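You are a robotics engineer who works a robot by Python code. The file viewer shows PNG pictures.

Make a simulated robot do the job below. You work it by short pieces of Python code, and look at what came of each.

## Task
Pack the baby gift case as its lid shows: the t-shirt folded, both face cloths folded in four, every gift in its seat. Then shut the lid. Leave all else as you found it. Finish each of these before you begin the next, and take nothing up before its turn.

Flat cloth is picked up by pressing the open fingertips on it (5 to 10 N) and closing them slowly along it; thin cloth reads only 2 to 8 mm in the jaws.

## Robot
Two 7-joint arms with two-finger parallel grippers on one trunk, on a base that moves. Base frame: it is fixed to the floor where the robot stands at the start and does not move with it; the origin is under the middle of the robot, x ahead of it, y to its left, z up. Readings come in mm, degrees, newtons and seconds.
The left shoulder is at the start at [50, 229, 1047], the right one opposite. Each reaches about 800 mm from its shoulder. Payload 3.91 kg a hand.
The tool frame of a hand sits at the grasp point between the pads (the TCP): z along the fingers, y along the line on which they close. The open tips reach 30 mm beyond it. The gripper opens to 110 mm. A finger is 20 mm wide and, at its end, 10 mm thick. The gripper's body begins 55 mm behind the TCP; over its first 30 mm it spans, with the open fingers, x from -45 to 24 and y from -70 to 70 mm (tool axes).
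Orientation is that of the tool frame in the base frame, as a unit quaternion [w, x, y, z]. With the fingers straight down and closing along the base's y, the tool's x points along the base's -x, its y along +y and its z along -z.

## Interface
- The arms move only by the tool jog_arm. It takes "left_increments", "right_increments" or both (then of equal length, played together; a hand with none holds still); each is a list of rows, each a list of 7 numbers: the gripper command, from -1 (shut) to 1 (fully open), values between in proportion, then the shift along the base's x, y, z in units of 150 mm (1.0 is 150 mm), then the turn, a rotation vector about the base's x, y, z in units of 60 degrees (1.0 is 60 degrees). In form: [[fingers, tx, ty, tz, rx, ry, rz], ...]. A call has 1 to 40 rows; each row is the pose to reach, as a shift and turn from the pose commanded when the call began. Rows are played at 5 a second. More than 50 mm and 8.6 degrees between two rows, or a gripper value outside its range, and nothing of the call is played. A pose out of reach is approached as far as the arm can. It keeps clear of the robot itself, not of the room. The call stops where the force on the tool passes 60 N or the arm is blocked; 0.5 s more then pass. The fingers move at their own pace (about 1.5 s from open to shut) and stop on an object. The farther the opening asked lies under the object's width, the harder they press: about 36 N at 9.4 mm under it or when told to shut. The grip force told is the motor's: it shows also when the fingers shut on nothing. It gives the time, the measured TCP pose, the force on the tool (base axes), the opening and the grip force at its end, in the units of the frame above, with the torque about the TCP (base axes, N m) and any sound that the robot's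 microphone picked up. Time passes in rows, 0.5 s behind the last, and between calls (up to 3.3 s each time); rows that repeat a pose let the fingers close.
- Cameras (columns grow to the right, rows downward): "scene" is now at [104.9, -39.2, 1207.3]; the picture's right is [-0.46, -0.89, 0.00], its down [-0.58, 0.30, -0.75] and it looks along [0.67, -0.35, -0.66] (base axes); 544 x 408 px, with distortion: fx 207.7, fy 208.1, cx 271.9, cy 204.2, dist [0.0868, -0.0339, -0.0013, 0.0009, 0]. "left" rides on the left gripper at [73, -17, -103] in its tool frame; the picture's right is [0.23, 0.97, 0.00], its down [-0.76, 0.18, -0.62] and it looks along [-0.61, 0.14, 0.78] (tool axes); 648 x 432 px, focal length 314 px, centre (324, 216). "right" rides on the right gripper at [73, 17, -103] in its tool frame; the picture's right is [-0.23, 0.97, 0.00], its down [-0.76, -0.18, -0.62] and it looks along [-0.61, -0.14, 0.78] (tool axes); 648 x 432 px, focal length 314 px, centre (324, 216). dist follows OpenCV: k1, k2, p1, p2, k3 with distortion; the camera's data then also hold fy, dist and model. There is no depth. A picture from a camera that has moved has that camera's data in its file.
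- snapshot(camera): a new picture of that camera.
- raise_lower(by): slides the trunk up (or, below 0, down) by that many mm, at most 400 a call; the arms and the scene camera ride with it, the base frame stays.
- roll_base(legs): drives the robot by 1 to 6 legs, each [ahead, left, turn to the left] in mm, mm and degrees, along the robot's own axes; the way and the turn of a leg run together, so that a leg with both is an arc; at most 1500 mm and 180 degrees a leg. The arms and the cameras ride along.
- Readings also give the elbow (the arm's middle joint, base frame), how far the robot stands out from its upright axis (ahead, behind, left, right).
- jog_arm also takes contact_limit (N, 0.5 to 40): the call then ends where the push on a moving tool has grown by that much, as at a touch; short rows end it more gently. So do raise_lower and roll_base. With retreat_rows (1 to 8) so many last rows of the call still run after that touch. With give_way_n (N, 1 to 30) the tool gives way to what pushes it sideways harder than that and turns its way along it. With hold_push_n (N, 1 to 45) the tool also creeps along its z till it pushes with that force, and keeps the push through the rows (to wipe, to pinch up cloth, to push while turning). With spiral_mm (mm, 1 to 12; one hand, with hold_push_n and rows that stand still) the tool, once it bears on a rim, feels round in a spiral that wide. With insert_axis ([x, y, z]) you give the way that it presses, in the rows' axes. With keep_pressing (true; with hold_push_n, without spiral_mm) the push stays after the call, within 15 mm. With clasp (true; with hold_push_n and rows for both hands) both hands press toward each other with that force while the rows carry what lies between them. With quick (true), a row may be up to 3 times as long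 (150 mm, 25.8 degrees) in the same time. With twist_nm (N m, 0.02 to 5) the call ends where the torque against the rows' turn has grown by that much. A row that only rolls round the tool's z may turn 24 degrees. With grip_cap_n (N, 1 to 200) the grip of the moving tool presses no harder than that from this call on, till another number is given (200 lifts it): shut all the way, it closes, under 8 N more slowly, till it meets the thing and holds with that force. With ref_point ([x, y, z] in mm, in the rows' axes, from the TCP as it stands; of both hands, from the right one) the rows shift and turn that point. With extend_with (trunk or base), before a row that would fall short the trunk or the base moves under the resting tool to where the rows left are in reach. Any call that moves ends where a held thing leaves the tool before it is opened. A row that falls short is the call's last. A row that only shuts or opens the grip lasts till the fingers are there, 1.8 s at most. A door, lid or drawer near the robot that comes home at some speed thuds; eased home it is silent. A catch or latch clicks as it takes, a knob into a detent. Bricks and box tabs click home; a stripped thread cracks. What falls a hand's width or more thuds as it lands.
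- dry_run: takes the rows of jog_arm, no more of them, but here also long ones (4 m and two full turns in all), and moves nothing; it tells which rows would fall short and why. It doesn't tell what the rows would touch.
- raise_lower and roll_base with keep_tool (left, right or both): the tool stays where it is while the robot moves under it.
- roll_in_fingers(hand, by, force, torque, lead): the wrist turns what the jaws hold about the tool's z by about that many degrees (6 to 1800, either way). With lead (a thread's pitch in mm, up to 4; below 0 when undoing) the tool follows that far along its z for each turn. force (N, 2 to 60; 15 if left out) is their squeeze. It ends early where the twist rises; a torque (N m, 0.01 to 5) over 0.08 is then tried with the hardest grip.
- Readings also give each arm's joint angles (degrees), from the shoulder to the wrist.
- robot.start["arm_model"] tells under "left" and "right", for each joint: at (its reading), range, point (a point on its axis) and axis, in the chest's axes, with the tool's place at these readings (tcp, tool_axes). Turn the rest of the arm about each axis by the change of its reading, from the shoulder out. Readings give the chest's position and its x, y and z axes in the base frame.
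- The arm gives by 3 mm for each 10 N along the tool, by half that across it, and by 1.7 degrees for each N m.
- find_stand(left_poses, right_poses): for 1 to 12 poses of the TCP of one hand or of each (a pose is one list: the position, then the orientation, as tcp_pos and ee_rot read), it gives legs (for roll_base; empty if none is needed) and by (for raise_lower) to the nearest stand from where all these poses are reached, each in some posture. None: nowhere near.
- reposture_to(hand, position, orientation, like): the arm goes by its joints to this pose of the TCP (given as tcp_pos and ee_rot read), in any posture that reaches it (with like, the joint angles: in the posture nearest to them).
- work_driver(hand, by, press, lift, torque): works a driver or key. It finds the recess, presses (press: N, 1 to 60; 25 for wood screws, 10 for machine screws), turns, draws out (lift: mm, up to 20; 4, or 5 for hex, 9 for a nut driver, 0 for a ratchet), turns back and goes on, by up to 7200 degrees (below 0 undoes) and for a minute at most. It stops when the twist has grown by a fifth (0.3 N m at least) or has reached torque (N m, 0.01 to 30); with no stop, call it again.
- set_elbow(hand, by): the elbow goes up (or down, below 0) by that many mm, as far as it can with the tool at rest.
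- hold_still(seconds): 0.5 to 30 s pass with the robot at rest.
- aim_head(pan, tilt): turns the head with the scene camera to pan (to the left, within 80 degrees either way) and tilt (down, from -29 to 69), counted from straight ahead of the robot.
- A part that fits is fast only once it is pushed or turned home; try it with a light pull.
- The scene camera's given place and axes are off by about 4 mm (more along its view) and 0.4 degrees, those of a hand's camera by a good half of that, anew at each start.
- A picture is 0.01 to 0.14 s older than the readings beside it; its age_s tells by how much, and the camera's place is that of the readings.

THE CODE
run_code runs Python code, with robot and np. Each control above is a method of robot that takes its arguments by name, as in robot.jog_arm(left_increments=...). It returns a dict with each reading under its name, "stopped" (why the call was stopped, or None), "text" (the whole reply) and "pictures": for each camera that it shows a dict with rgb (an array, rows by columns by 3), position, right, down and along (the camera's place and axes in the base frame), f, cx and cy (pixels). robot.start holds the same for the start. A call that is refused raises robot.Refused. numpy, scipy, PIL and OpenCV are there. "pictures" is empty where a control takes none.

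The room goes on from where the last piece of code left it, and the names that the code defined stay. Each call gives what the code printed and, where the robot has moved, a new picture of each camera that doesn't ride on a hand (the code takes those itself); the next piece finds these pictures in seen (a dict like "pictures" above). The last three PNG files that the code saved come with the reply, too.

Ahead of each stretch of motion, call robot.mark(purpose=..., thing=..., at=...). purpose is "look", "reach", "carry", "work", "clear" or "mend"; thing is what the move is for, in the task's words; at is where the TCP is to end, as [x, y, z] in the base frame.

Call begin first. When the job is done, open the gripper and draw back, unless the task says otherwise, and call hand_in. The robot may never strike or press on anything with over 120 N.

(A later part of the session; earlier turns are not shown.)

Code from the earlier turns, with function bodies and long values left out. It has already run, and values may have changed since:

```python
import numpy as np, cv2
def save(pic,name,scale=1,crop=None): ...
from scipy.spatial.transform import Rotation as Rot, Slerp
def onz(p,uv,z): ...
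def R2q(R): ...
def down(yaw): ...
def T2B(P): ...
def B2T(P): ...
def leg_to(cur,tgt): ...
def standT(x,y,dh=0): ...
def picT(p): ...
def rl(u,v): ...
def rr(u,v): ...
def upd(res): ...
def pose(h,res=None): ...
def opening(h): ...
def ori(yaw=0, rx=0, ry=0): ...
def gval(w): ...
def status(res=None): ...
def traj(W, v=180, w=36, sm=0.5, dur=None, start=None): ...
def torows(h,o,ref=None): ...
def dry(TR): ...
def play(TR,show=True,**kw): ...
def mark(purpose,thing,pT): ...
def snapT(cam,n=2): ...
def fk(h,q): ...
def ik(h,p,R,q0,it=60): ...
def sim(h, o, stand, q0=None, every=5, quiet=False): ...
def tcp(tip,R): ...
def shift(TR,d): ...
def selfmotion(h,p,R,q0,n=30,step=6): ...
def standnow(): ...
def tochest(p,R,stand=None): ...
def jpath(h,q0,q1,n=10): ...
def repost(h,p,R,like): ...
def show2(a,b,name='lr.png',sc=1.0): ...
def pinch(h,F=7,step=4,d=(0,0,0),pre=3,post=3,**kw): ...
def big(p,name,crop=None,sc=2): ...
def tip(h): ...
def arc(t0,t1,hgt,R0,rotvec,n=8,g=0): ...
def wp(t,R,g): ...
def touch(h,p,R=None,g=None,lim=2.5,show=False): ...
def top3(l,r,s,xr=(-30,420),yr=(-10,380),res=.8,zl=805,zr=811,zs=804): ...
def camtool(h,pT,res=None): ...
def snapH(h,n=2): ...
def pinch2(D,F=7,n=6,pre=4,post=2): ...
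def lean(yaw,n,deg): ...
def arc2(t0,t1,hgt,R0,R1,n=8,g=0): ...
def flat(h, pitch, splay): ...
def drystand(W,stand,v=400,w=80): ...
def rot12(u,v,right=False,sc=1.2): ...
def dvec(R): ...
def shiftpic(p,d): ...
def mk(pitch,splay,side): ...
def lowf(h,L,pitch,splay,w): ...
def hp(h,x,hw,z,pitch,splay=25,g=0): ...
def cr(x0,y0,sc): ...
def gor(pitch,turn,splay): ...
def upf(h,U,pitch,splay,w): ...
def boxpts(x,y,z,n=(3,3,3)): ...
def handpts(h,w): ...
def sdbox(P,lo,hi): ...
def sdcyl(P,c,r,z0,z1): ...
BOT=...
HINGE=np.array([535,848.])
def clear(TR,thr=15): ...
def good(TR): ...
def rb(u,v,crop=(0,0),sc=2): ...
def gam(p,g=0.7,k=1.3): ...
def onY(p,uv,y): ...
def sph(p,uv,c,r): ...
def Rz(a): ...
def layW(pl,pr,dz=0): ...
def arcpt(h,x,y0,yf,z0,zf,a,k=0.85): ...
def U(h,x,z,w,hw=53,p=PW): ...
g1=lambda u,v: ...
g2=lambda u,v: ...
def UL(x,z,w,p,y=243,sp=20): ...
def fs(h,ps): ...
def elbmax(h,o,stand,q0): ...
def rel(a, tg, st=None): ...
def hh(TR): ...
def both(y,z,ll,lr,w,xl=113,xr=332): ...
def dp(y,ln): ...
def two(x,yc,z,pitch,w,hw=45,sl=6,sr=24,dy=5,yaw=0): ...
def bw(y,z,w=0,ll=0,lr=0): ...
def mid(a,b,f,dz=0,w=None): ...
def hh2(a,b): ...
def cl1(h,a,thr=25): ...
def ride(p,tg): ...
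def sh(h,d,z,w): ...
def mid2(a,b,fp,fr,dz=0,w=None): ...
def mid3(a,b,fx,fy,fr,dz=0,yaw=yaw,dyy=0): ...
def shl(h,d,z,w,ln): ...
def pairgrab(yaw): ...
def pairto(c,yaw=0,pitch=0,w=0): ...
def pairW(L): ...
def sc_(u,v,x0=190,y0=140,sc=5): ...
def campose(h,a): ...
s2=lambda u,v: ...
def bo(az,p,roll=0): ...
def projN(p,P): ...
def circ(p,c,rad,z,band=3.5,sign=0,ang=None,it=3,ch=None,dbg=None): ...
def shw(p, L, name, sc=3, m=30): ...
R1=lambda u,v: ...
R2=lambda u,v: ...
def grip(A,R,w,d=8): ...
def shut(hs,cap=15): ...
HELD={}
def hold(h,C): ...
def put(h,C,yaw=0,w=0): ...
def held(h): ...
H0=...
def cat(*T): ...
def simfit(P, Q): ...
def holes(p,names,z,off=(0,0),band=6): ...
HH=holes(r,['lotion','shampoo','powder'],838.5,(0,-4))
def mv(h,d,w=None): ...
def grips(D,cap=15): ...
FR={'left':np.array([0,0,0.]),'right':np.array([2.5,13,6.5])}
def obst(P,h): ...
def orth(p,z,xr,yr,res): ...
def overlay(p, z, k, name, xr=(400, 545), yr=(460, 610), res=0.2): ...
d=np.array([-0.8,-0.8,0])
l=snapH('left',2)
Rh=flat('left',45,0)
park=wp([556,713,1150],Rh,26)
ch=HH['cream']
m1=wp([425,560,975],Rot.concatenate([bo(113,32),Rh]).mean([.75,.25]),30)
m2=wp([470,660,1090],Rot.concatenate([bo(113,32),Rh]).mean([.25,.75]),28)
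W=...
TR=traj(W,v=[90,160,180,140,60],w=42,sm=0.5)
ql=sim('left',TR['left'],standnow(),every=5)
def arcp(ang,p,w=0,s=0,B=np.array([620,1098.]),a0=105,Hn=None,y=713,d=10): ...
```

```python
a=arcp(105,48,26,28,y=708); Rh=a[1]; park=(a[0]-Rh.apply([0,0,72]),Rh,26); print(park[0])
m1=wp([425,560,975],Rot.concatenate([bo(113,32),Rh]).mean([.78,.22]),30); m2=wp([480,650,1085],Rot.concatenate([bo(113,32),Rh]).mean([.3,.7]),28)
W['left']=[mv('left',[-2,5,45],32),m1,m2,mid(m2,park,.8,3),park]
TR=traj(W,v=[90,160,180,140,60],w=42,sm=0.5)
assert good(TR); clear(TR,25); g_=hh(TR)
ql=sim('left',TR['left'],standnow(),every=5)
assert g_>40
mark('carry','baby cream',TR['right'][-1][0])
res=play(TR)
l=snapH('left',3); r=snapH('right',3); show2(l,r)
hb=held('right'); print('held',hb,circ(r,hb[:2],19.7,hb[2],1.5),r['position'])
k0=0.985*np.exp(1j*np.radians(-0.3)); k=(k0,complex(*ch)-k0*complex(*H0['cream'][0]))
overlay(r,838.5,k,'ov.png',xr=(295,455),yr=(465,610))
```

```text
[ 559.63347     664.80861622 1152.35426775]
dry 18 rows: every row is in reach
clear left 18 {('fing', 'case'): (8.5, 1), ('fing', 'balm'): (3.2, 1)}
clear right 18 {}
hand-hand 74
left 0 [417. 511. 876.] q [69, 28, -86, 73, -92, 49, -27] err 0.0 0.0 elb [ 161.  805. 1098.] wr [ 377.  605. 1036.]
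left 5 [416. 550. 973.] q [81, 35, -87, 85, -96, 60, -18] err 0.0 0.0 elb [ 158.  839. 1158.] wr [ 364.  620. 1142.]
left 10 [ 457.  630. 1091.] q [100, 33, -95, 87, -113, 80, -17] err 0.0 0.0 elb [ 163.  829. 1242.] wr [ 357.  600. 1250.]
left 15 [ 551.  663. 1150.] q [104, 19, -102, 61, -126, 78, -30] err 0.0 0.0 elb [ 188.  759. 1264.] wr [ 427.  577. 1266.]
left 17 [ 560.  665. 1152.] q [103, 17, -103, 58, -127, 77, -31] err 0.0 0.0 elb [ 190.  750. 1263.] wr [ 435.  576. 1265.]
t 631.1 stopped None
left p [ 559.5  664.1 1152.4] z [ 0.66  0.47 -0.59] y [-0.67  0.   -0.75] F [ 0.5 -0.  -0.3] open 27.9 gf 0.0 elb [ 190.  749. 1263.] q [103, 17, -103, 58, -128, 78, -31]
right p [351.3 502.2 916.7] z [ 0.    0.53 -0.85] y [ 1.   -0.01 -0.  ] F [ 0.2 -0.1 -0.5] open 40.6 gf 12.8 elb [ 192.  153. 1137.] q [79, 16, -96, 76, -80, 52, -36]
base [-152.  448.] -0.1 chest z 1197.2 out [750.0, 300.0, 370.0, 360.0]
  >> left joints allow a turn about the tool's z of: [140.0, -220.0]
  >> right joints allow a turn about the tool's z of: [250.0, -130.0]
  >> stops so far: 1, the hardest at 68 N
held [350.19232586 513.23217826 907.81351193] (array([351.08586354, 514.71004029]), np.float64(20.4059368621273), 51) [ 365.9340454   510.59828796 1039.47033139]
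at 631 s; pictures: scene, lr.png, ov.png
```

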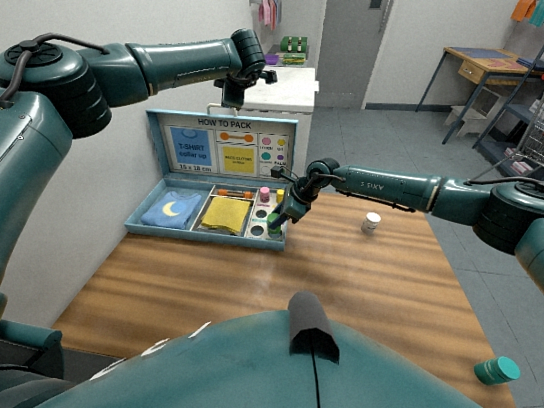

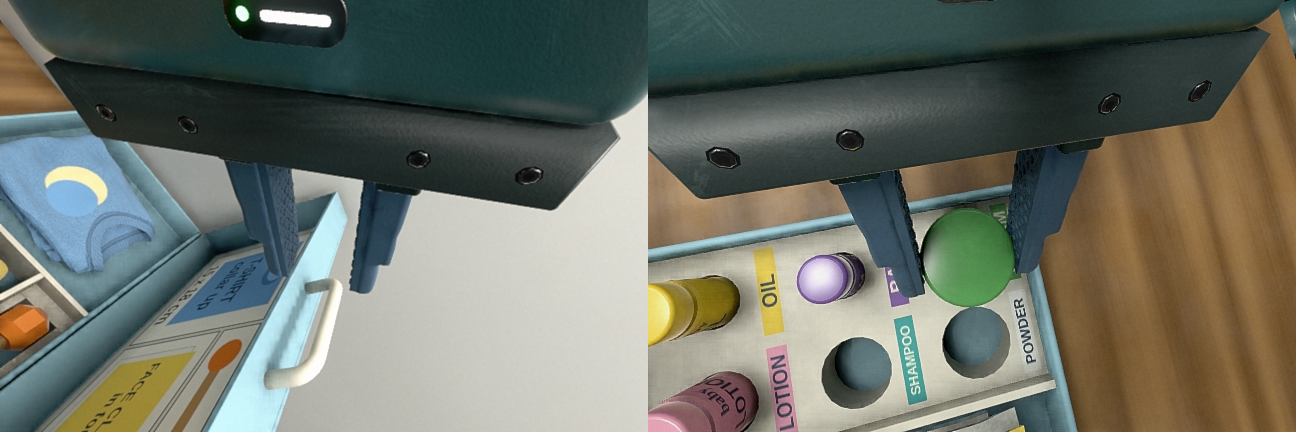

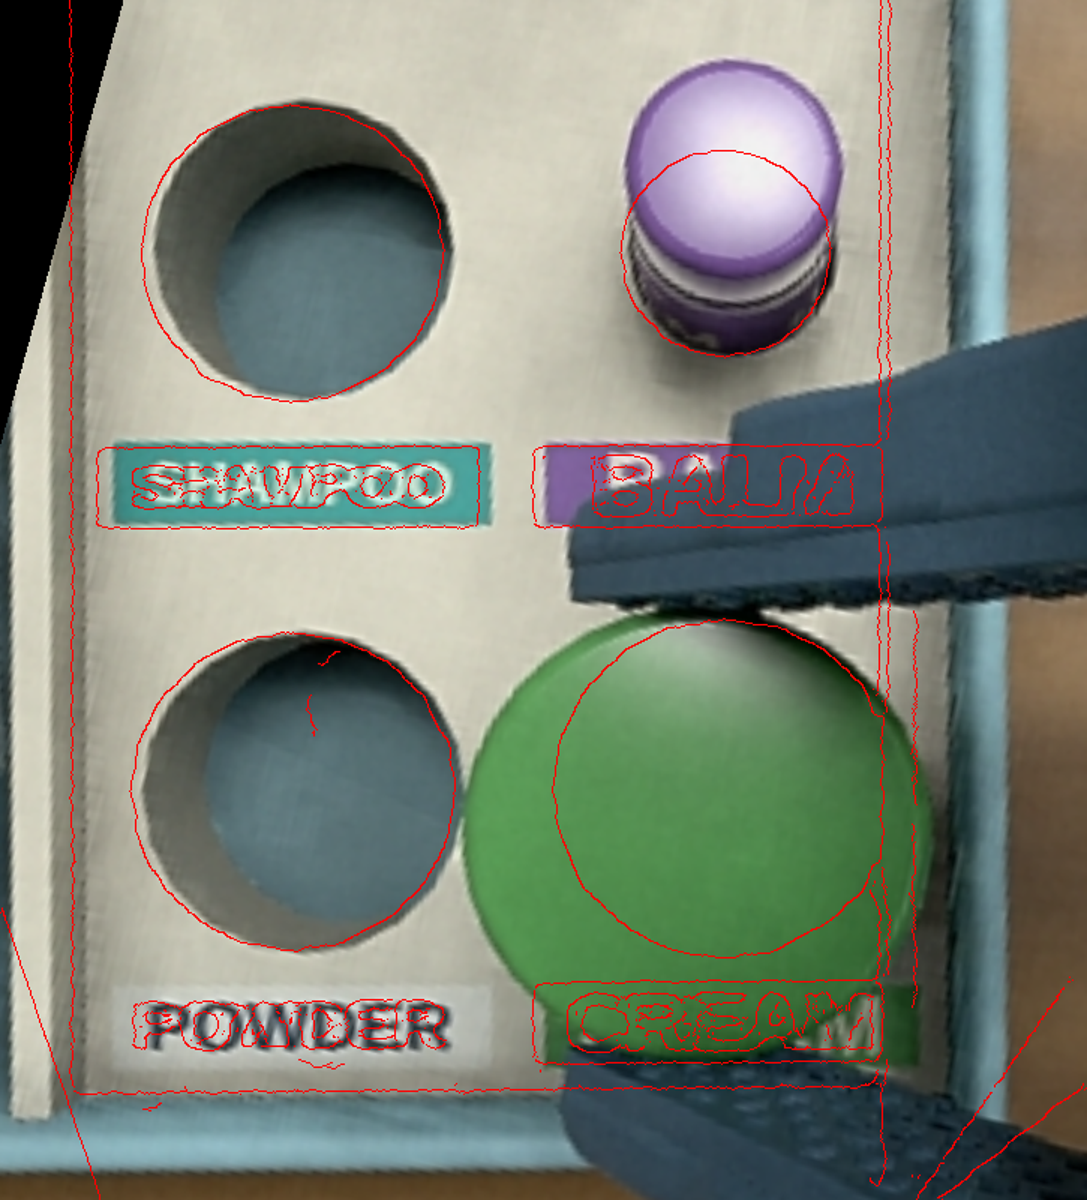

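```python
lH=l; rC=r
HR=holes(r,['shampoo','powder'],838.5,(0,-5)); print({k:v.round(1) for k,v in HR.items()})
d=np.array([-1.3,-2.4,0])
TR=traj({'right':[mv('right',d+[0,0,-6]),mv('right',d+[0,0,-45])]},v=[25,24],sm=0.2)
clear(TR,10)
mark('carry','baby cream',TR['right'][-1][0])
res=play(TR,contact_limit=4); print(held('right'))
r=snapH('right',2); big(r,'br.png',None,1.3)
```

```text
shampoo [421.54 569.4 ] 19.86 90 d [ 0.3 -6.2] 0.987
powder [349.16 569.45] 21.3 88 d [ 0.7 -5.7] 0.987
scale 0.9946 rot -0.43 res [0. 0.]
{'cream': array([349.4, 511.3]), 'powder': array([349.2, 569.5]), 'balm': array([421.4, 511. ]), 'shampoo': array([421.5, 569.4]), 'oil': array([493.8, 510.8]), 'lotion': array([494.3, 569.2])}
clear right 11 {('fing', 'case'): (2.5, 11)}
t 633.8 stopped stopped in row 11 (right hand): the force on the tool changed by as much as was asked; the commanded pose now lies on the row's line, as far along as the tool got
left p [ 559.3  664.6 1152.2] z [ 0.66  0.47 -0.59] y [-0.67  0.   -0.75] F [ 0.4  0.2 -0.1] open 27.9 gf 0.0 elb [ 191.  750. 1263.] q [103, 17, -103, 58, -128, 78, -31]
right p [349.5 500.2 876.7] z [ 0.    0.53 -0.85] y [ 1.   -0.01 -0.  ] F [ 0.2 -0.4  0.3] open 40.6 gf 13.0 elb [ 188.  157. 1115.] q [75, 16, -97, 73, -81, 49, -39]
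base [-152.  448.] -0.1 chest z 1197.2 out [750.0, 300.0, 370.0, 360.0]
  >> right joints allow a turn about the tool's z of: [250.0, -130.0]
  >> stops so far: 1, the hardest at 68 N
  >> stopped in row 11 (right hand): the force on the tool changed by as much as was asked; the commanded pose now lies on the row's line, as far along as the tool got
[348.43473064 511.28259906 867.81351193]
at 634 s; pictures: scene, h.png, br.png
```

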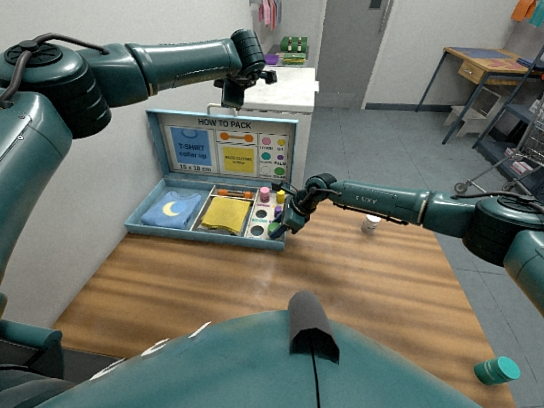

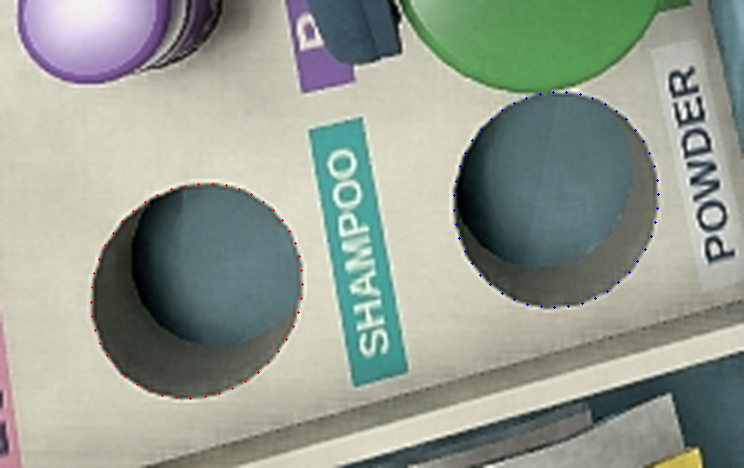

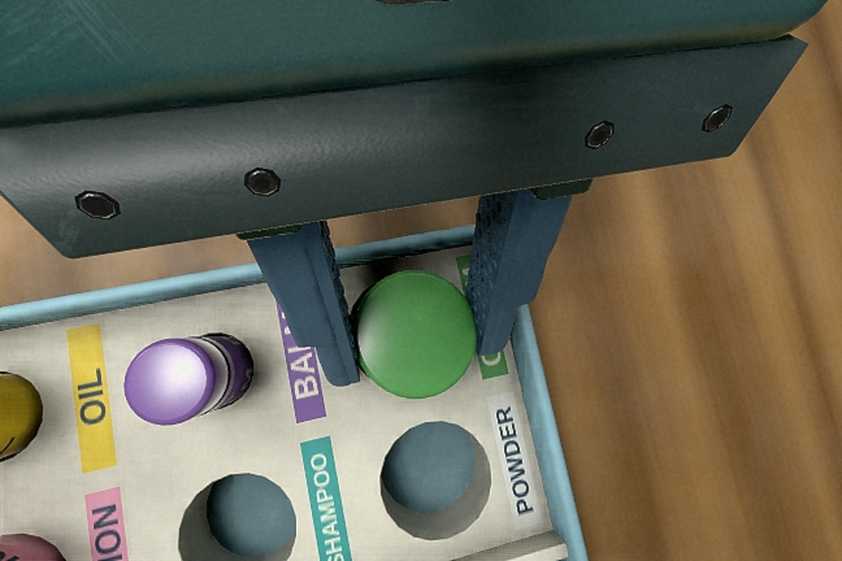

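```python
mark('clear','baby cream',pose('right')[0])
res=grips({'right':47})
BOT['cream']=((347,499),20.7,61)
Rw=bo(252,32); pw=grip([430,216,872+36],Rw,64)
m=wp([385,370,935],bo(261,32),56)
TR=traj({'right':[mv('right',[0,-4,40],48),mv('right',[5,-40,58],50),m,mid(m,pw,.8,8),pw]},v=[90,150,190,160,70],sm=0.5)
assert good(TR); clear(TR,20)
mark('reach','baby powder',pw[0])
res=play(TR)
r=snapH('right',3); big(r,'br.png',(180,140,470,340),3)
for z in (867,872,877): print('white',z,circ(r,(430,216),19.5,z,6))
```

```text
t 634.4 stopped None
left p [ 559.4  664.6 1152.2] z [ 0.66  0.47 -0.59] y [-0.67  0.   -0.75] F [ 0.4  0.1 -0.3] open 27.9 gf 0.1 elb [ 190.  749. 1263.] q [103, 17, -103, 58, -128, 78, -31]
right p [349.5 500.3 876.7] z [ 0.    0.53 -0.85] y [ 1.   -0.01 -0.  ] F [ 0.4 -0.   0.1] open 46.5 gf 0.0 elb [ 188.  157. 1115.] q [75, 16, -97, 73, -81, 49, -39]
base [-152.  448.] -0.1 chest z 1197.2 out [750.0, 300.0, 370.0, 360.0]
  >> right joints allow a turn about the tool's z of: [250.0, -130.0]
  >> stops so far: 1, the hardest at 68 N
dry 16 rows: every row is in reach
clear right 16 {('fing', 'case'): (3.4, 2), ('fing', 'cream'): (2.6, 1)}
t 637.9 stopped None
left p [ 559.5  664.6 1152.2] z [ 0.66  0.47 -0.59] y [-0.67  0.   -0.74] F [ 0.4  0.1 -0.1] open 27.9 gf 0.0 elb [ 191.  750. 1263.] q [103, 17, -103, 58, -128, 78, -31]
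right p [426.8 204.5 927.2] z [ 0.16  0.5  -0.85] y [ 0.95 -0.31  0.  ] F [ 0.5 -0.1 -0.1] open 63.5 gf 0.1 elb [ 118.   10. 1146.] q [77, 46, -88, 69, -68, 60, -58]
base [-152.  448.] -0.1 chest z 1197.5 out [750.0, 300.0, 370.0, 500.0]
  >> right joints allow a turn about the tool's z of: [250.0, -110.0]
  >> stops so far: 1, the hardest at 68 N
white 867 (array([433.05744313, 215.68668941]), np.float64(20.06813947257658), 90)
white 872 (array([433.32068293, 215.50871705]), np.float64(19.518654632077332), 90)
white 877 (array([433.58356841, 215.33108814]), np.float64(18.967140722755225), 90)
at 638 s; pictures: scene, br.png
```

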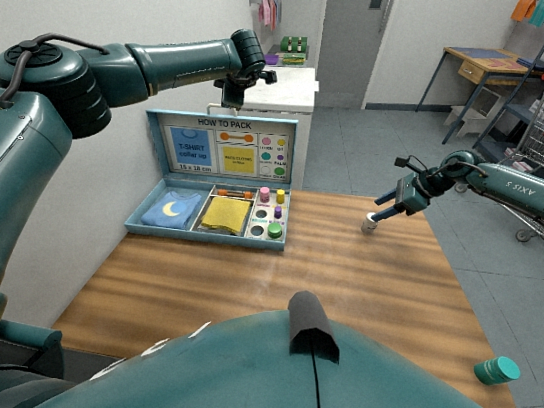

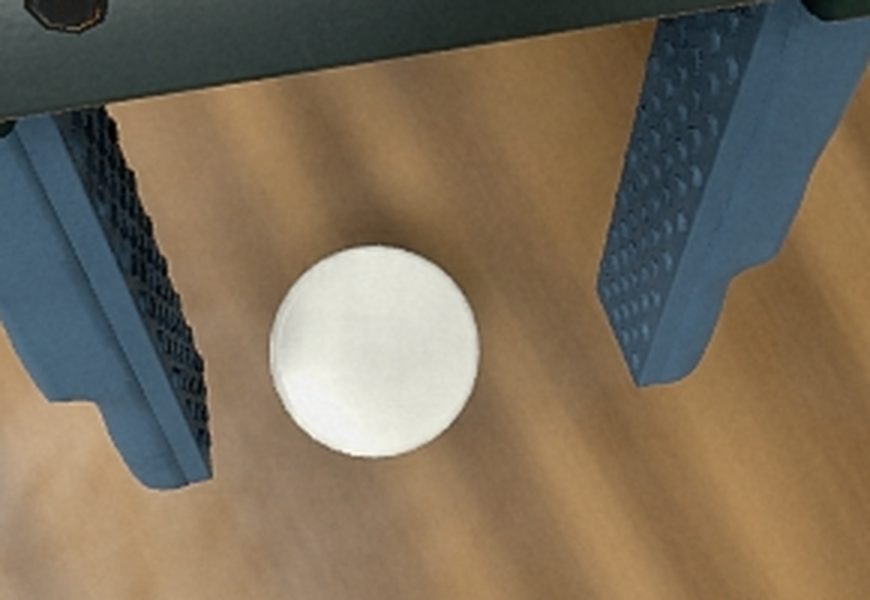

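```python
c=np.array([433.3,215.5])+1.6*Rw.apply([0,1,0])[:2]
BOT['white']=((431,202.5),20,66)
g=grip([c[0],c[1],859],Rw,58)
TR=traj({'right':[g]},v=70,sm=0.3); clear(TR,12)
mark('reach','baby powder',g[0])
res=play(TR,show=False); assert not res['stopped']
r=snapH('right',2)
for z in (867,872,877): print('white',z,circ(r,(433.3,215.5),19.5,z,3))
res=grips({'right':0})
r=snapH('right',3); c,r_,n=circ(r,(433.3,215.5),19.5,872,2); print(c,r_,n); shw(r,[(c,r_,872)],'h.png',4,40)
```

```text
clear right 6 {('fing', 'white'): (7.6, 6)}
white 867 (array([433.09064885, 214.87599495]), np.float64(20.308824194549242), 90)
white 872 (array([433.6017978 , 214.62828396]), np.float64(19.545420169940925), 90)
white 877 (array([434.1158836 , 214.37783255]), np.float64(18.78032247865912), 90)
t 641.1 stopped None
left p [ 559.4  664.6 1152.2] z [ 0.66  0.47 -0.59] y [-0.67  0.   -0.75] F [ 0.4  0.1 -0.4] open 27.9 gf 0.0 elb [ 191.  750. 1263.] q [103, 17, -103, 58, -128, 78, -31]
right p [431.  203.9 877.4] z [ 0.16  0.51 -0.85] y [ 0.95 -0.31 -0.  ] F [ 0.2 -0.4  0.1] open 38.8 gf 13.7 elb [ 124.   24. 1122.] q [71, 43, -88, 63, -68, 57, -64]
base [-152.  448.] -0.1 chest z 1197.5 out [750.0, 300.0, 370.0, 490.0]
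  >> right joints allow a turn about the tool's z of: [260.0, -110.0]
  >> stops so far: 1, the hardest at 68 N
[433.36972341 214.91725517] 19.503544541403446 82
at 641 s; pictures: scene, h.png
```

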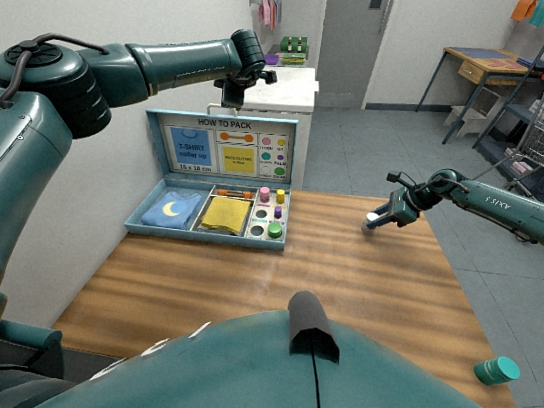

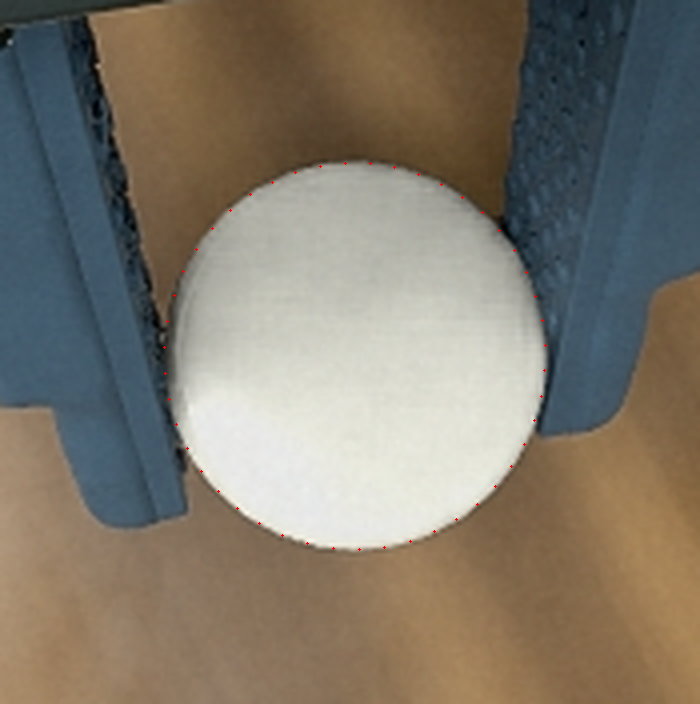

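```python
hold('right',[c[0],c[1],872]); BOT.pop('white')
ph=HR['powder']
W=[put('right',[c[0],c[1]+3,915]),put('right',[415,280,955],3),put('right',[362,500,960],13),put('right',[ph[0],ph[1]-2,956],15),put('right',[ph[0],ph[1],918],15)]
TR=traj({'right':W},v=[90,160,190,130,60],sm=0.5)
assert good(TR); clear(TR,20); hh(TR)
print([np.round(p+R.apply(HELD['right'][0])).tolist() for p,R,_ in TR['right'][-8:]])
mark('carry','baby powder',W[-1][0])
res=play(TR)
r=snapH('right',3); big(r,'br.png',None,1.3)
hb=held('right'); print('held',hb,circ(r,hb[:2],19.5,hb[2],1.5),r['position'])
print(circ(r,HR['shampoo'],19.9,838.5,4,1))
k0=0.985*np.exp(1j*np.radians(-0.4)); k=(k0,complex(*ph)-k0*complex(*H0['powder'][0]))
overlay(r,838.5,k,'ov.png',xr=(295,455),yr=(490,620))
```

```text
dry 20 rows: every row is in reach
clear right 20 {}
hand-hand 59
[[361.0, 508.0, 959.0], [355.0, 535.0, 958.0], [352.0, 554.0, 954.0], [350.0, 565.0, 947.0], [349.0, 568.0, 937.0], [349.0, 569.0, 927.0], [349.0, 569.0, 921.0], [349.0, 569.0, 918.0]]
t 645.5 stopped None
left p [ 559.5  664.6 1152.2] z [ 0.66  0.47 -0.59] y [-0.67  0.   -0.74] F [ 0.7  0.2 -0.3] open 27.9 gf 0.0 elb [ 190.  750. 1263.] q [103, 17, -103, 58, -128, 78, -31]
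right p [350.1 558.2 922.8] z [ 0.03  0.53 -0.85] y [ 1.   -0.05  0.  ] F [ 0.4 -0.3 -0.6] open 38.8 gf 12.9 elb [ 200.  200. 1140.] q [80, 8, -96, 71, -82, 50, -29]
base [-152.  448.] -0.1 chest z 1196.9 out [750.0, 300.0, 370.0, 320.0]
  >> right joints allow a turn about the tool's z of: [240.0, -140.0]
  >> stops so far: 1, the hardest at 68 N
held [349.57996781 569.46993225 917.40522141] (array([350.0630117 , 569.41202801]), np.float64(19.500660007522942), 55) [ 364.34132648  566.08243268 1045.45847549]
(array([420.72937805, 569.1637739 ]), np.float64(19.65594408042692), 90)
at 646 s; pictures: scene, br.png, ov.png
```

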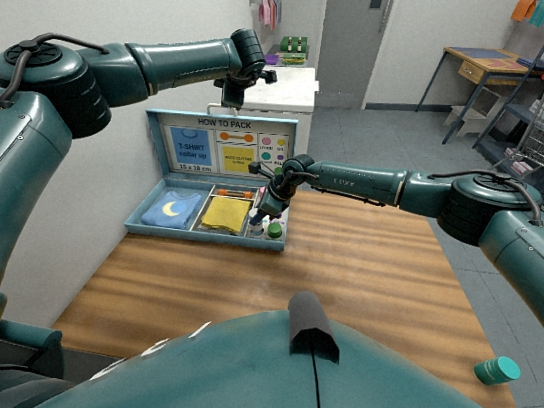

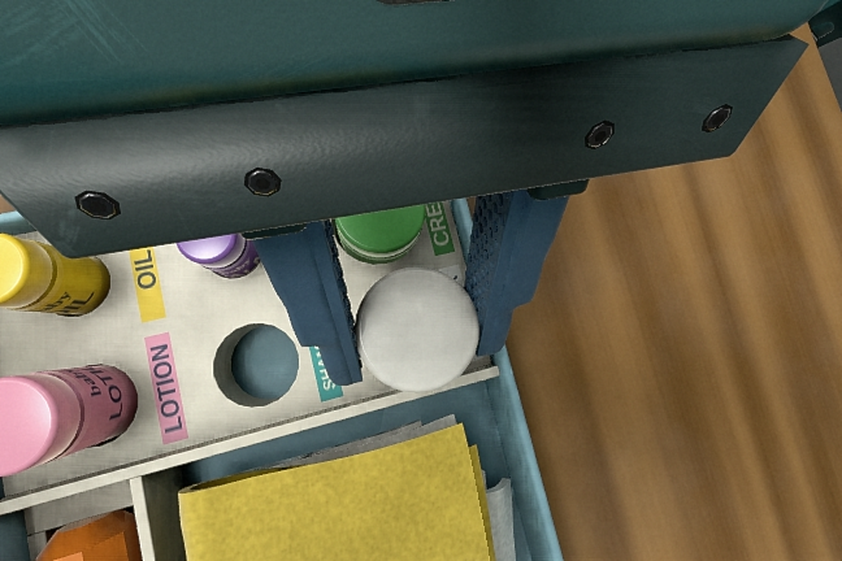

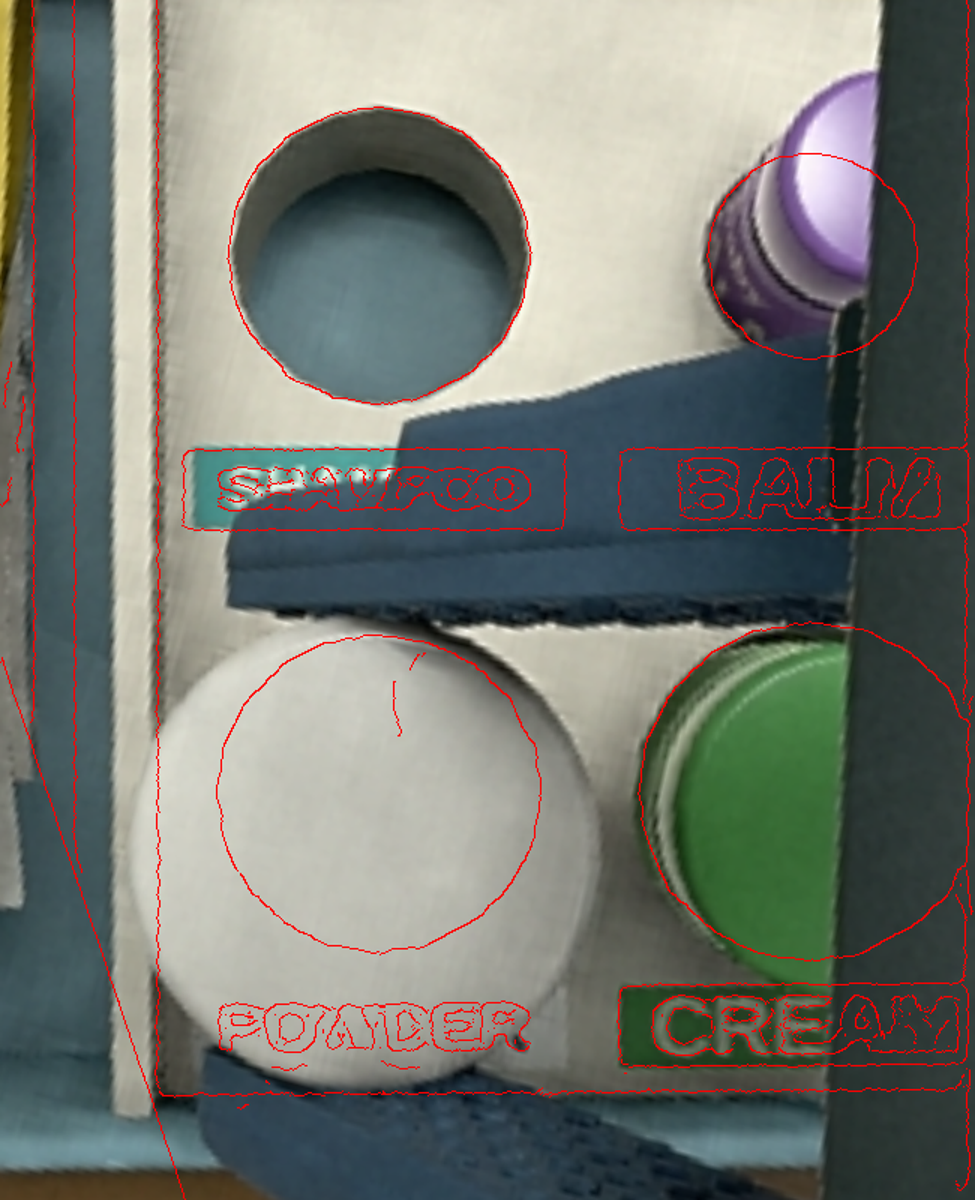

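```python
d=np.array([-0.7,-0.1,0])
TR=traj({'right':[mv('right',d+[0,0,-6]),mv('right',d+[0,0,-45])]},v=[25,24],sm=0.2)
clear(TR,10)
mark('carry','baby powder',TR['right'][-1][0])
res=play(TR,contact_limit=4); print(held('right'))
s=snapT('scene',4)
print([onz(s,np.array([506,372.]),z).round() for z in (862,868,874)])
save(s,'s.png',8,(455,340,535,400))
```

```text
clear right 11 {('fing', 'case'): (8.6, 11)}
t 647.4 stopped stopped in row 7 (right hand): the force on the tool changed by as much as was asked; the commanded pose now lies on the row's line, as far along as the tool got
left p [ 559.5  664.5 1152.1] z [ 0.66  0.47 -0.59] y [-0.67  0.   -0.74] F [ 0.7 -0.  -0.5] open 27.9 gf 0.0 elb [ 190.  750. 1263.] q [103, 17, -103, 58, -128, 78, -31]
right p [349.3 557.9 904.5] z [ 0.03  0.53 -0.85] y [ 1.   -0.05  0.  ] F [ 0.3 -0.5 -0.8] open 38.8 gf 12.8 elb [ 198.  202. 1129.] q [78, 7, -97, 70, -83, 49, -30]
base [-152.  448.] -0.1 chest z 1196.9 out [750.0, 300.0, 370.0, 310.0]
  >> right joints allow a turn about the tool's z of: [240.0, -140.0]
  >> stops so far: 1, the hardest at 68 N
  >> stopped in row 7 (right hand): the force on the tool changed by as much as was asked; the commanded pose now lies on the row's line, as far along as the tool got
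[348.7143251  569.15265839 899.10522141]
[array([ 78.,  54., 862.]), array([ 76.,  59., 868.]), array([ 75.,  64., 874.])]
at 647 s; pictures: scene, s.png
```

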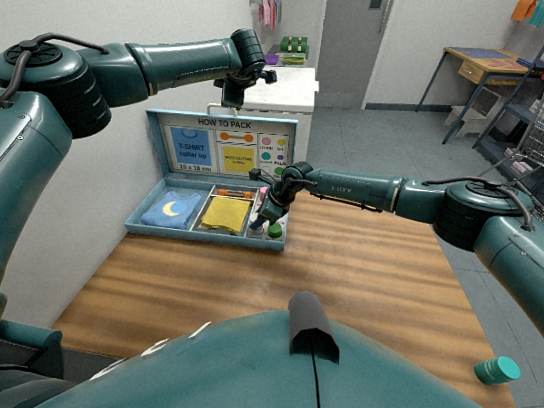

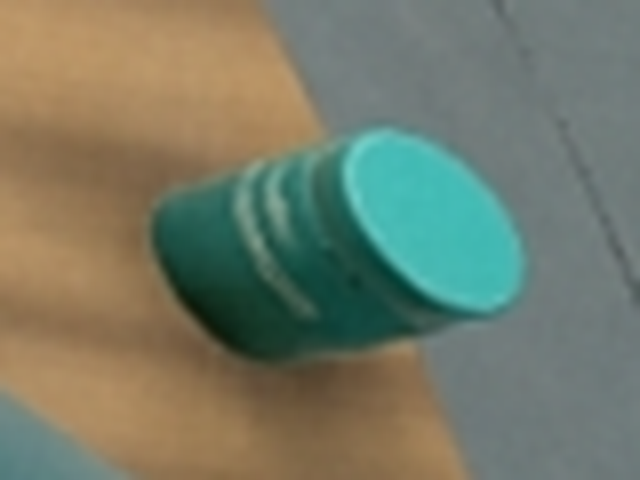

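```python
print(res['text'][:1500])
r=snapH('right',3); hb=held('right'); print('held',hb,circ(r,hb[:2],19.5,hb[2],2.5))
print(circ(r,HR['shampoo'],19.9,838.5,4,1))
big(r,'br.png',(150,130,480,340),3); save(s,'s.png',14,(235,200,295,250))
```

```text
t: 647.4
left_tcp_pos: [1029.7, -572.5, 1152.1]
left_ee_rot: [0.197, -0.04, 0.89, -0.409]
left_force: [-0.1, -0.7, -0.5]
left_wrist_torque: [-0.01, -0.02, 0.04]
left_opening: 27.9
left_finger_force: 0.0
left_joint angles: [103.4, 16.7, -103.2, 57.6, -127.5, 77.5, -31.4]
left_elbow: [1163.0, -217.0, 1263.1]
right_tcp_pos: [951.8, -350.0, 904.5]
right_ee_rot: [0.026, 0.957, -0.088, 0.276]
right_force: [-0.5, -0.2, -0.8]
right_wrist_torque: [0.03, -0.04, 0.02]
right_opening: 38.8
right_finger_force: 12.8
right_joint angles: [77.9, 7.1, -96.7, 69.6, -82.8, 49.2, -30.2]
right_elbow: [619.1, -153.1, 1129.0]
right joints allow a turn about the tool's z of: [240.0, -140.0]
trunk travel left (down, up): [-417.0, 86.0]
robot x, y, heading: [908.7, 161.5, -97.7]
stands out: [750.0, 300.0, 370.0, 310.0]
chest position: [910.6, 164.2, 1196.9]
chest axes: [[-0.1311, -0.9914, -0.0001], [0.9914, -0.1311, 0.0], [0.0, -0.0001, 1.0]]
head pan, tilt: [8.0, 45.0]
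stops so far: 1, the hardest at 68 N
stopped in row 7 (right hand): the force on the tool changed by as much as was asked; the commanded pose now lies on the row's line, as far along as the tool got
held [348.7143251  569.15265839 899.10522141] (array([349.33493123, 569.13183384]), np.float64(19.541820589177085), 70)
(array([421.46564062, 568.90392184]), np.float64(19.713055390304113), 90)
at 647 s; pictures: br.png, s.png
```

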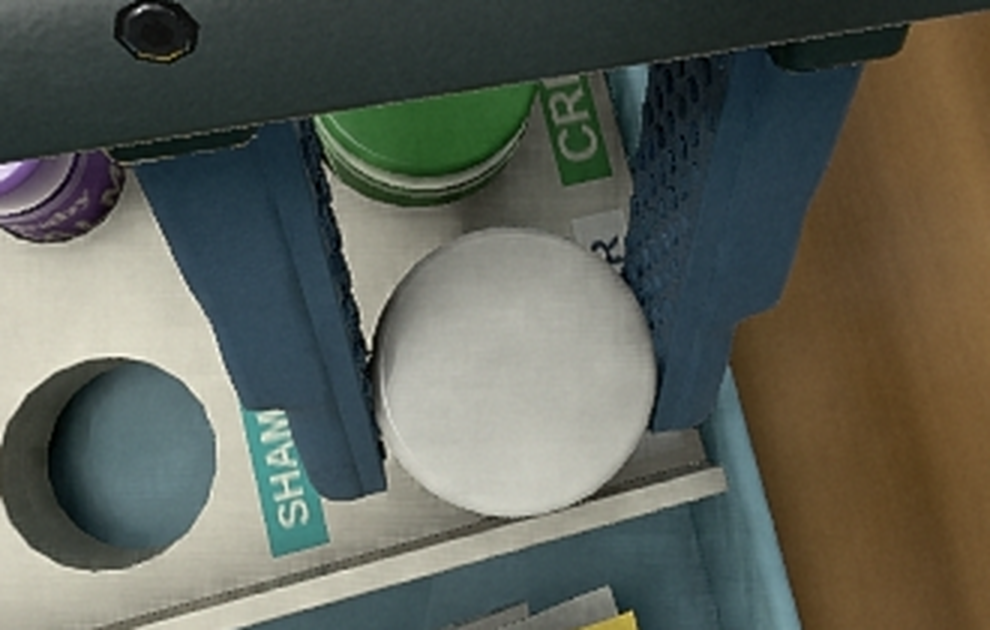

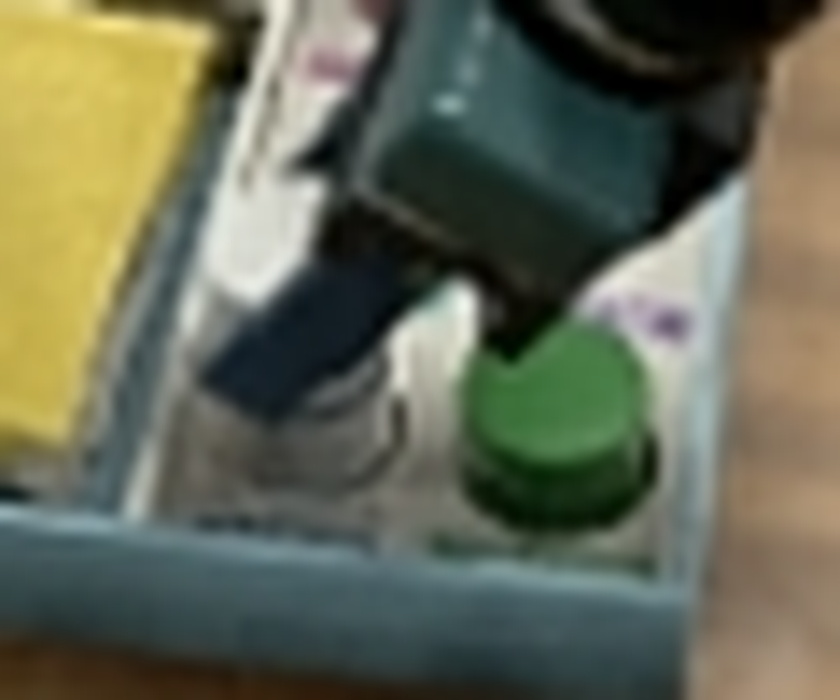

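```python
d=np.array([0.2,-0.5,0])
TR=traj({'right':[mv('right',d+[0,0,-4]),mv('right',d+[0,0,-26.5])]},v=[22,22],sm=0.2)
res=play(TR,contact_limit=5); print(held('right'))
```

```text
t 649.7 stopped stopped in row 8 (right hand): the force on the tool changed by as much as was asked; the commanded pose now lies on the row's line, as far along as the tool got
left p [ 559.3  664.6 1152.1] z [ 0.66  0.47 -0.59] y [-0.67  0.   -0.74] F [ 0.6  0.2 -0.4] open 27.9 gf 0.1 elb [ 190.  750. 1262.] q [103, 17, -103, 58, -128, 78, -31]
right p [348.9 557.7 881.6] z [ 0.03  0.53 -0.85] y [ 1.   -0.05  0.  ] F [ 0.2 -0.3  0.5] open 38.8 gf 12.5 elb [ 195.  207. 1117.] q [76, 6, -98, 67, -84, 48, -32]
base [-152.  448.] -0.1 chest z 1196.8 out [750.0, 300.0, 370.0, 310.0]
  >> right joints allow a turn about the tool's z of: [210.0, -140.0]
  >> stops so far: 1, the hardest at 68 N
  >> stopped in row 8 (right hand): the force on the tool changed by as much as was asked; the commanded pose now lies on the row's line, as far along as the tool got
[348.35073044 568.96730368 876.13420584]
at 650 s; pictures: scene
```

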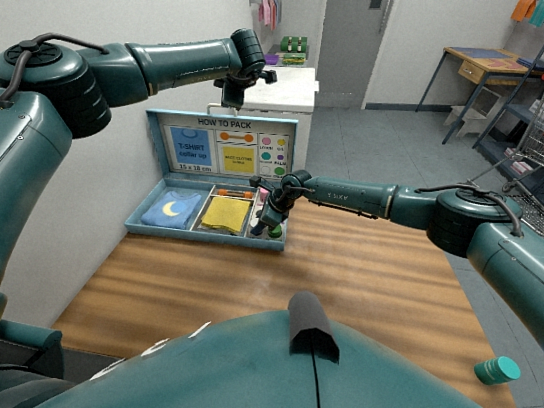

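```python
mark('clear','baby powder',pose('right')[0])
res=grips({'right':45})
BOT['powder']=((346.5,556),19.8,70)
print([onz(s,np.array(sc_(435,220,455,340,8)),z).round() for z in (862,868,874,880)],onz(s,np.array(sc_(232,275,455,340,8)),803).round())
for az in (200,225,250,270):
    Rt=bo(az,32); pt=grip([86,56,872+40],Rt,70)
    m=wp([250,250,950],bo((267+az)/2,32),58)
    W=[mv('right',[0,-4,42],46),mv('right',[-10,-50,62],48),m,mid(m,pt,.8,12),pt,grip([86,56,860],Rt,60)]
    TR=traj({'right':W},v=[90,150,200,180,70,70],sm=0.5)
    print(az,dry(TR)['text'][:200]); sim('right',TR['right'],standnow(),every=8)
```

```text
t 650.3 stopped None
left p [ 559.4  664.6 1152.3] z [ 0.66  0.47 -0.59] y [-0.67  0.   -0.75] F [ 0.7  0.1 -0.1] open 27.9 gf 0.1 elb [ 190.  750. 1263.] q [103, 17, -103, 58, -128, 78, -31]
right p [348.9 557.7 881.5] z [ 0.03  0.53 -0.85] y [ 1.   -0.05  0.  ] F [ 0.4 -0.2  0. ] open 44.6 gf 0.1 elb [ 195.  207. 1117.] q [76, 6, -98, 67, -84, 48, -32]
base [-152.  448.] -0.1 chest z 1196.9 out [750.0, 300.0, 370.0, 310.0]
  >> right joints allow a turn about the tool's z of: [210.0, -140.0]
  >> stops so far: 1, the hardest at 68 N
[array([ 86.,  45., 862.]), array([ 85.,  50., 868.]), array([ 83.,  55., 874.]), array([ 82.,  60., 880.])] [ 84.  53. 803.]
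dry 27 rows: every row is in reach
200 every row is in reach
right 0 [349. 557. 886.] q [76, 6, -97, 68, -83, 48, -32] err 0.0 0.0 elb [ 195.  206. 1119.] wr [ 343.  457. 1047.]
right 8 [289. 371. 960.] q [87, 46, -101, 113, -95, 47, -3] err 0.0 0.0 elb [ 125.   12. 1182.] wr [ 254.  276. 1121.]
right 16 [136. 120. 957.] q [85, 112, -108, 143, -108, 44, 1] err 0.2 0.1 elb [-202.  -75. 1198.] wr [  50.   66. 1118.]
right 24 [ 75.  52. 890.] q [84, 125, -124, 136, -115, 29, -5] err 0.0 0.0 elb [-272.  -42. 1203.] wr [ -20.   18. 1051.]
right 26 [ 75.  52. 879.] q [85, 124, -127, 135, -118, 28, -4] err 0.0 0.0 elb [-267.  -45. 1198.] wr [ -20.   18. 1040.]
dry 28 rows: every row is in reach
225 every row is in reach
right 0 [349. 557. 885.] q [76, 6, -97, 67, -83, 48, -32] err 0.0 0.0 elb [ 195.  206. 1119.] wr [ 343.  457. 1047.]
right 8 [294. 381. 958.] q [86, 43, -99, 108, -89, 48, -15] err 0.0 0.0 elb [ 133.   22. 1176.] wr [ 272.  283. 1120.]
right 16 [153. 133. 959.] q [85, 104, -104, 135, -86, 47, -31] err 0.0 0.0 elb [-163.  -85. 1197.] wr [  94.   51. 1120.]
right 24 [ 78.  48. 902.] q [83, 122, -117, 129, -80, 39, -53] err 0.0 0.0 elb [-256.  -52. 1206.] wr [   6.  -23. 1063.]
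right 27 [ 78.  48. 879.] q [83, 119, -122, 126, -81, 35, -54] err 0.0 0.0 elb [-244.  -58. 1203.] wr [   6.  -23. 1040.]
dry 28 rows: every row is in reach
250 every row is in reach
right 0 [349. 557. 885.] q [76, 6, -97, 67, -83, 48, -32] err 0.0 0.0 elb [ 195.  206. 1119.] wr [ 343.  457. 1047.]
right 8 [296. 380. 958.] q [85, 43, -97, 105, -84, 51, -25] err 0.0 0.0 elb [ 135.   24. 1171.] wr [ 284.  280. 1120.]
right 16 [156. 131. 959.] q [82, 99, -99, 127, -72, 55, -57] err 0.0 0.0 elb [-135.  -89. 1198.] wr [ 128.   34. 1120.]
right 24 [ 82.  45. 902.] q [80, 114, -111, 120, -66, 51, -82] err 0.0 0.0 elb [-214.  -71. 1209.] wr [  48.  -50. 1063.]
right 27 [ 82.  45. 879.] q [80, 111, -116, 118, -66, 47, -84] err 0.0 0.0 elb [-202.  -75. 1206.] wr [  47.  -50. 1040.]
dry 27 rows: every row is in reach
270 every row is in reach
right 0 [349. 557. 886.] q [76, 6, -97, 68, -83, 48, -32] err 0.0 0.0 elb [ 195.  206. 1119.] wr [ 343.  457. 1047.]
right 8 [293. 368. 960.] q [84, 44, -96, 105, -80, 53, -33] err 0.0 0.0 elb [ 129.   18. 1169.] wr [ 289.  268. 1121.]
right 16 [146. 114. 956.] q [80, 97, -97, 121, -66, 64, -76] err 0.0 0.0 elb [-126.  -90. 1198.] wr [ 145.   13. 1118.]
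right 24 [ 86.  44. 890.] q [76, 105, -108, 114, -63, 59, -99] err 0.0 0.0 elb [-170.  -84. 1207.] wr [  86.  -56. 1051.]
right 26 [ 86.  44. 879.] q [75, 104, -110, 113, -63, 57, -100] err 0.0 0.0 elb [-163.  -85. 1205.] wr [  86.  -56. 1040.]
at 650 s; pictures: scene
```

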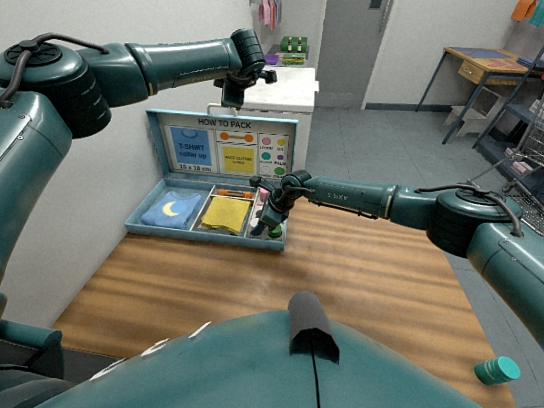

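```python
Rt=bo(250,32); pt=grip([85,55,876+38],Rt,68)
m=wp([250,250,950],bo(258,32),58)
BOT['teal']=((82,42),19,72)
TR=traj({'right':[mv('right',[0,-4,42],46),mv('right',[-10,-50,62],48),m,mid(m,pt,.8,12),pt]},v=[90,150,210,190,70],sm=0.5)
assert good(TR); clear(TR,20)
mark('reach','baby shampoo',pt[0])
res=play(TR)
r=snapH('right',3); big(r,'br.png',(180,140,470,340),3)
```

```text
dry 23 rows: every row is in reach
clear right 23 {('fing', 'case'): (4.3, 1), ('fing', 'powder'): (2.1, 1)}
t 655.2 stopped None
left p [ 559.4  664.5 1152.2] z [ 0.66  0.47 -0.59] y [-0.67  0.   -0.75] F [ 0.9 -0.1  0. ] open 27.9 gf 0.0 elb [ 189.  749. 1263.] q [103, 17, -103, 58, -128, 78, -31]
right p [ 81.5  44.1 932.5] z [ 0.18  0.5  -0.85] y [ 0.94 -0.34  0.  ] F [ 0.5 -0.1 -0.1] open 67.6 gf 0.0 elb [-228.  -64. 1213.] q [80, 117, -106, 123, -65, 57, -80]
base [-152.  448.] -0.1 chest z 1196.9 out [750.0, 300.0, 370.0, 570.0]
  >> right joints allow a turn about the tool's z of: [350.0, -90.0]
  >> stops so far: 1, the hardest at 68 N
at 655 s; pictures: scene, br.png
```

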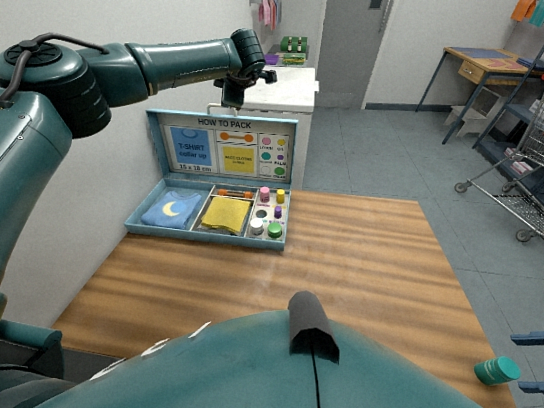

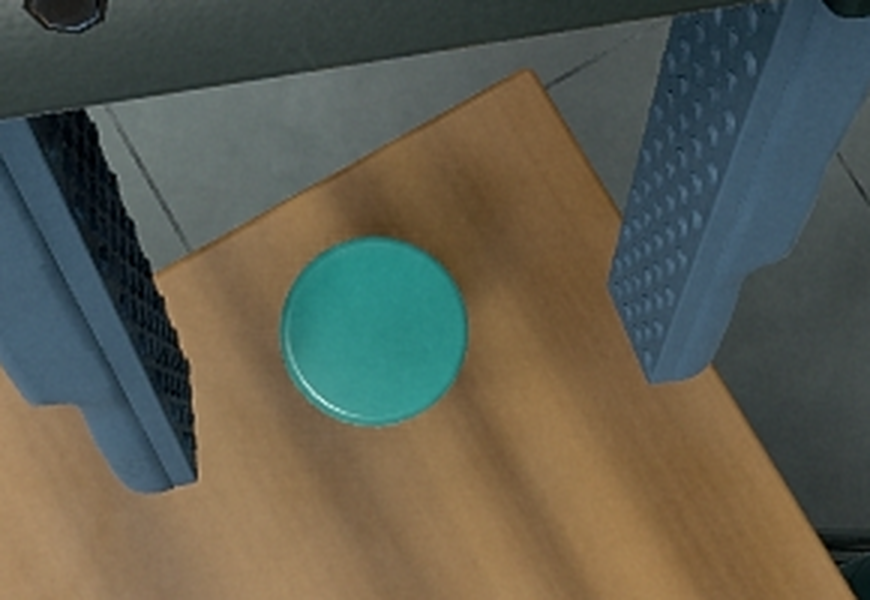

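```python
for z in (868,873,878): print('teal',z,circ(r,onz(r,rb(374,331,(180,140),3),z)[:2],17.8,z,2))
c0_,r_,n=circ(r,onz(r,rb(374,331,(180,140),3),873)[:2],17.8,873,2)
c=c0_+1.8*Rt.apply([0,1,0])[:2]
BOT['teal']=(c-FR['right'][:2],18.5,68)
g=grip([c[0],c[1],860],Rt,56)
TR=traj({'right':[g]},v=70,sm=0.3); clear(TR,12)
mark('reach','baby shampoo',g[0])
res=play(TR,show=False); assert not res['stopped']
r=snapH('right',2)
for z in (868,873,878): print('teal',z,circ(r,c0_,17.8,z,2))
res=grips({'right':0})
r=snapH('right',3); c,r_,n=circ(r,c0_,17.8,873,2); print(c,r_,n); shw(r,[(c,r_,873)],'h.png',4,40)
```

```text
teal 868 (array([85.95945207, 51.35503569]), np.float64(18.470025958128076), 69)
teal 873 (array([86.26425081, 51.261332  ]), np.float64(17.979552745265078), 70)
teal 878 (array([86.56176861, 51.18660493]), np.float64(17.48919875750917), 71)
clear right 6 {('fing', 'teal'): (9.5, 6)}
teal 868 (array([86.42850586, 51.18501464]), np.float64(18.744171795032806), 73)
teal 873 (array([86.92341966, 50.8940697 ]), np.float64(18.042922115119662), 73)
teal 878 (array([87.42660489, 50.59782968]), np.float64(17.340122296137068), 73)
t 658.3 stopped None
left p [ 559.4  664.6 1152.2] z [ 0.66  0.47 -0.59] y [-0.67  0.   -0.75] F [ 0.9  0.  -0.3] open 27.9 gf 0.0 elb [ 190.  749. 1263.] q [103, 17, -103, 58, -128, 78, -31]
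right p [ 83.5  40.  878.9] z [ 0.18  0.5  -0.85] y [ 0.94 -0.35 -0.  ] F [ 0.2 -0.2  0.2] open 35.6 gf 12.0 elb [-200.  -75. 1208.] q [79, 111, -115, 117, -65, 47, -85]
base [-152.  448.] -0.1 chest z 1196.9 out [750.0, 300.0, 370.0, 580.0]
  >> right joints allow a turn about the tool's z of: [360.0, -90.0]
  >> stops so far: 1, the hardest at 68 N
[86.60084501 51.0597742 ] 17.989723921797157 61
at 658 s; pictures: scene, h.png
```

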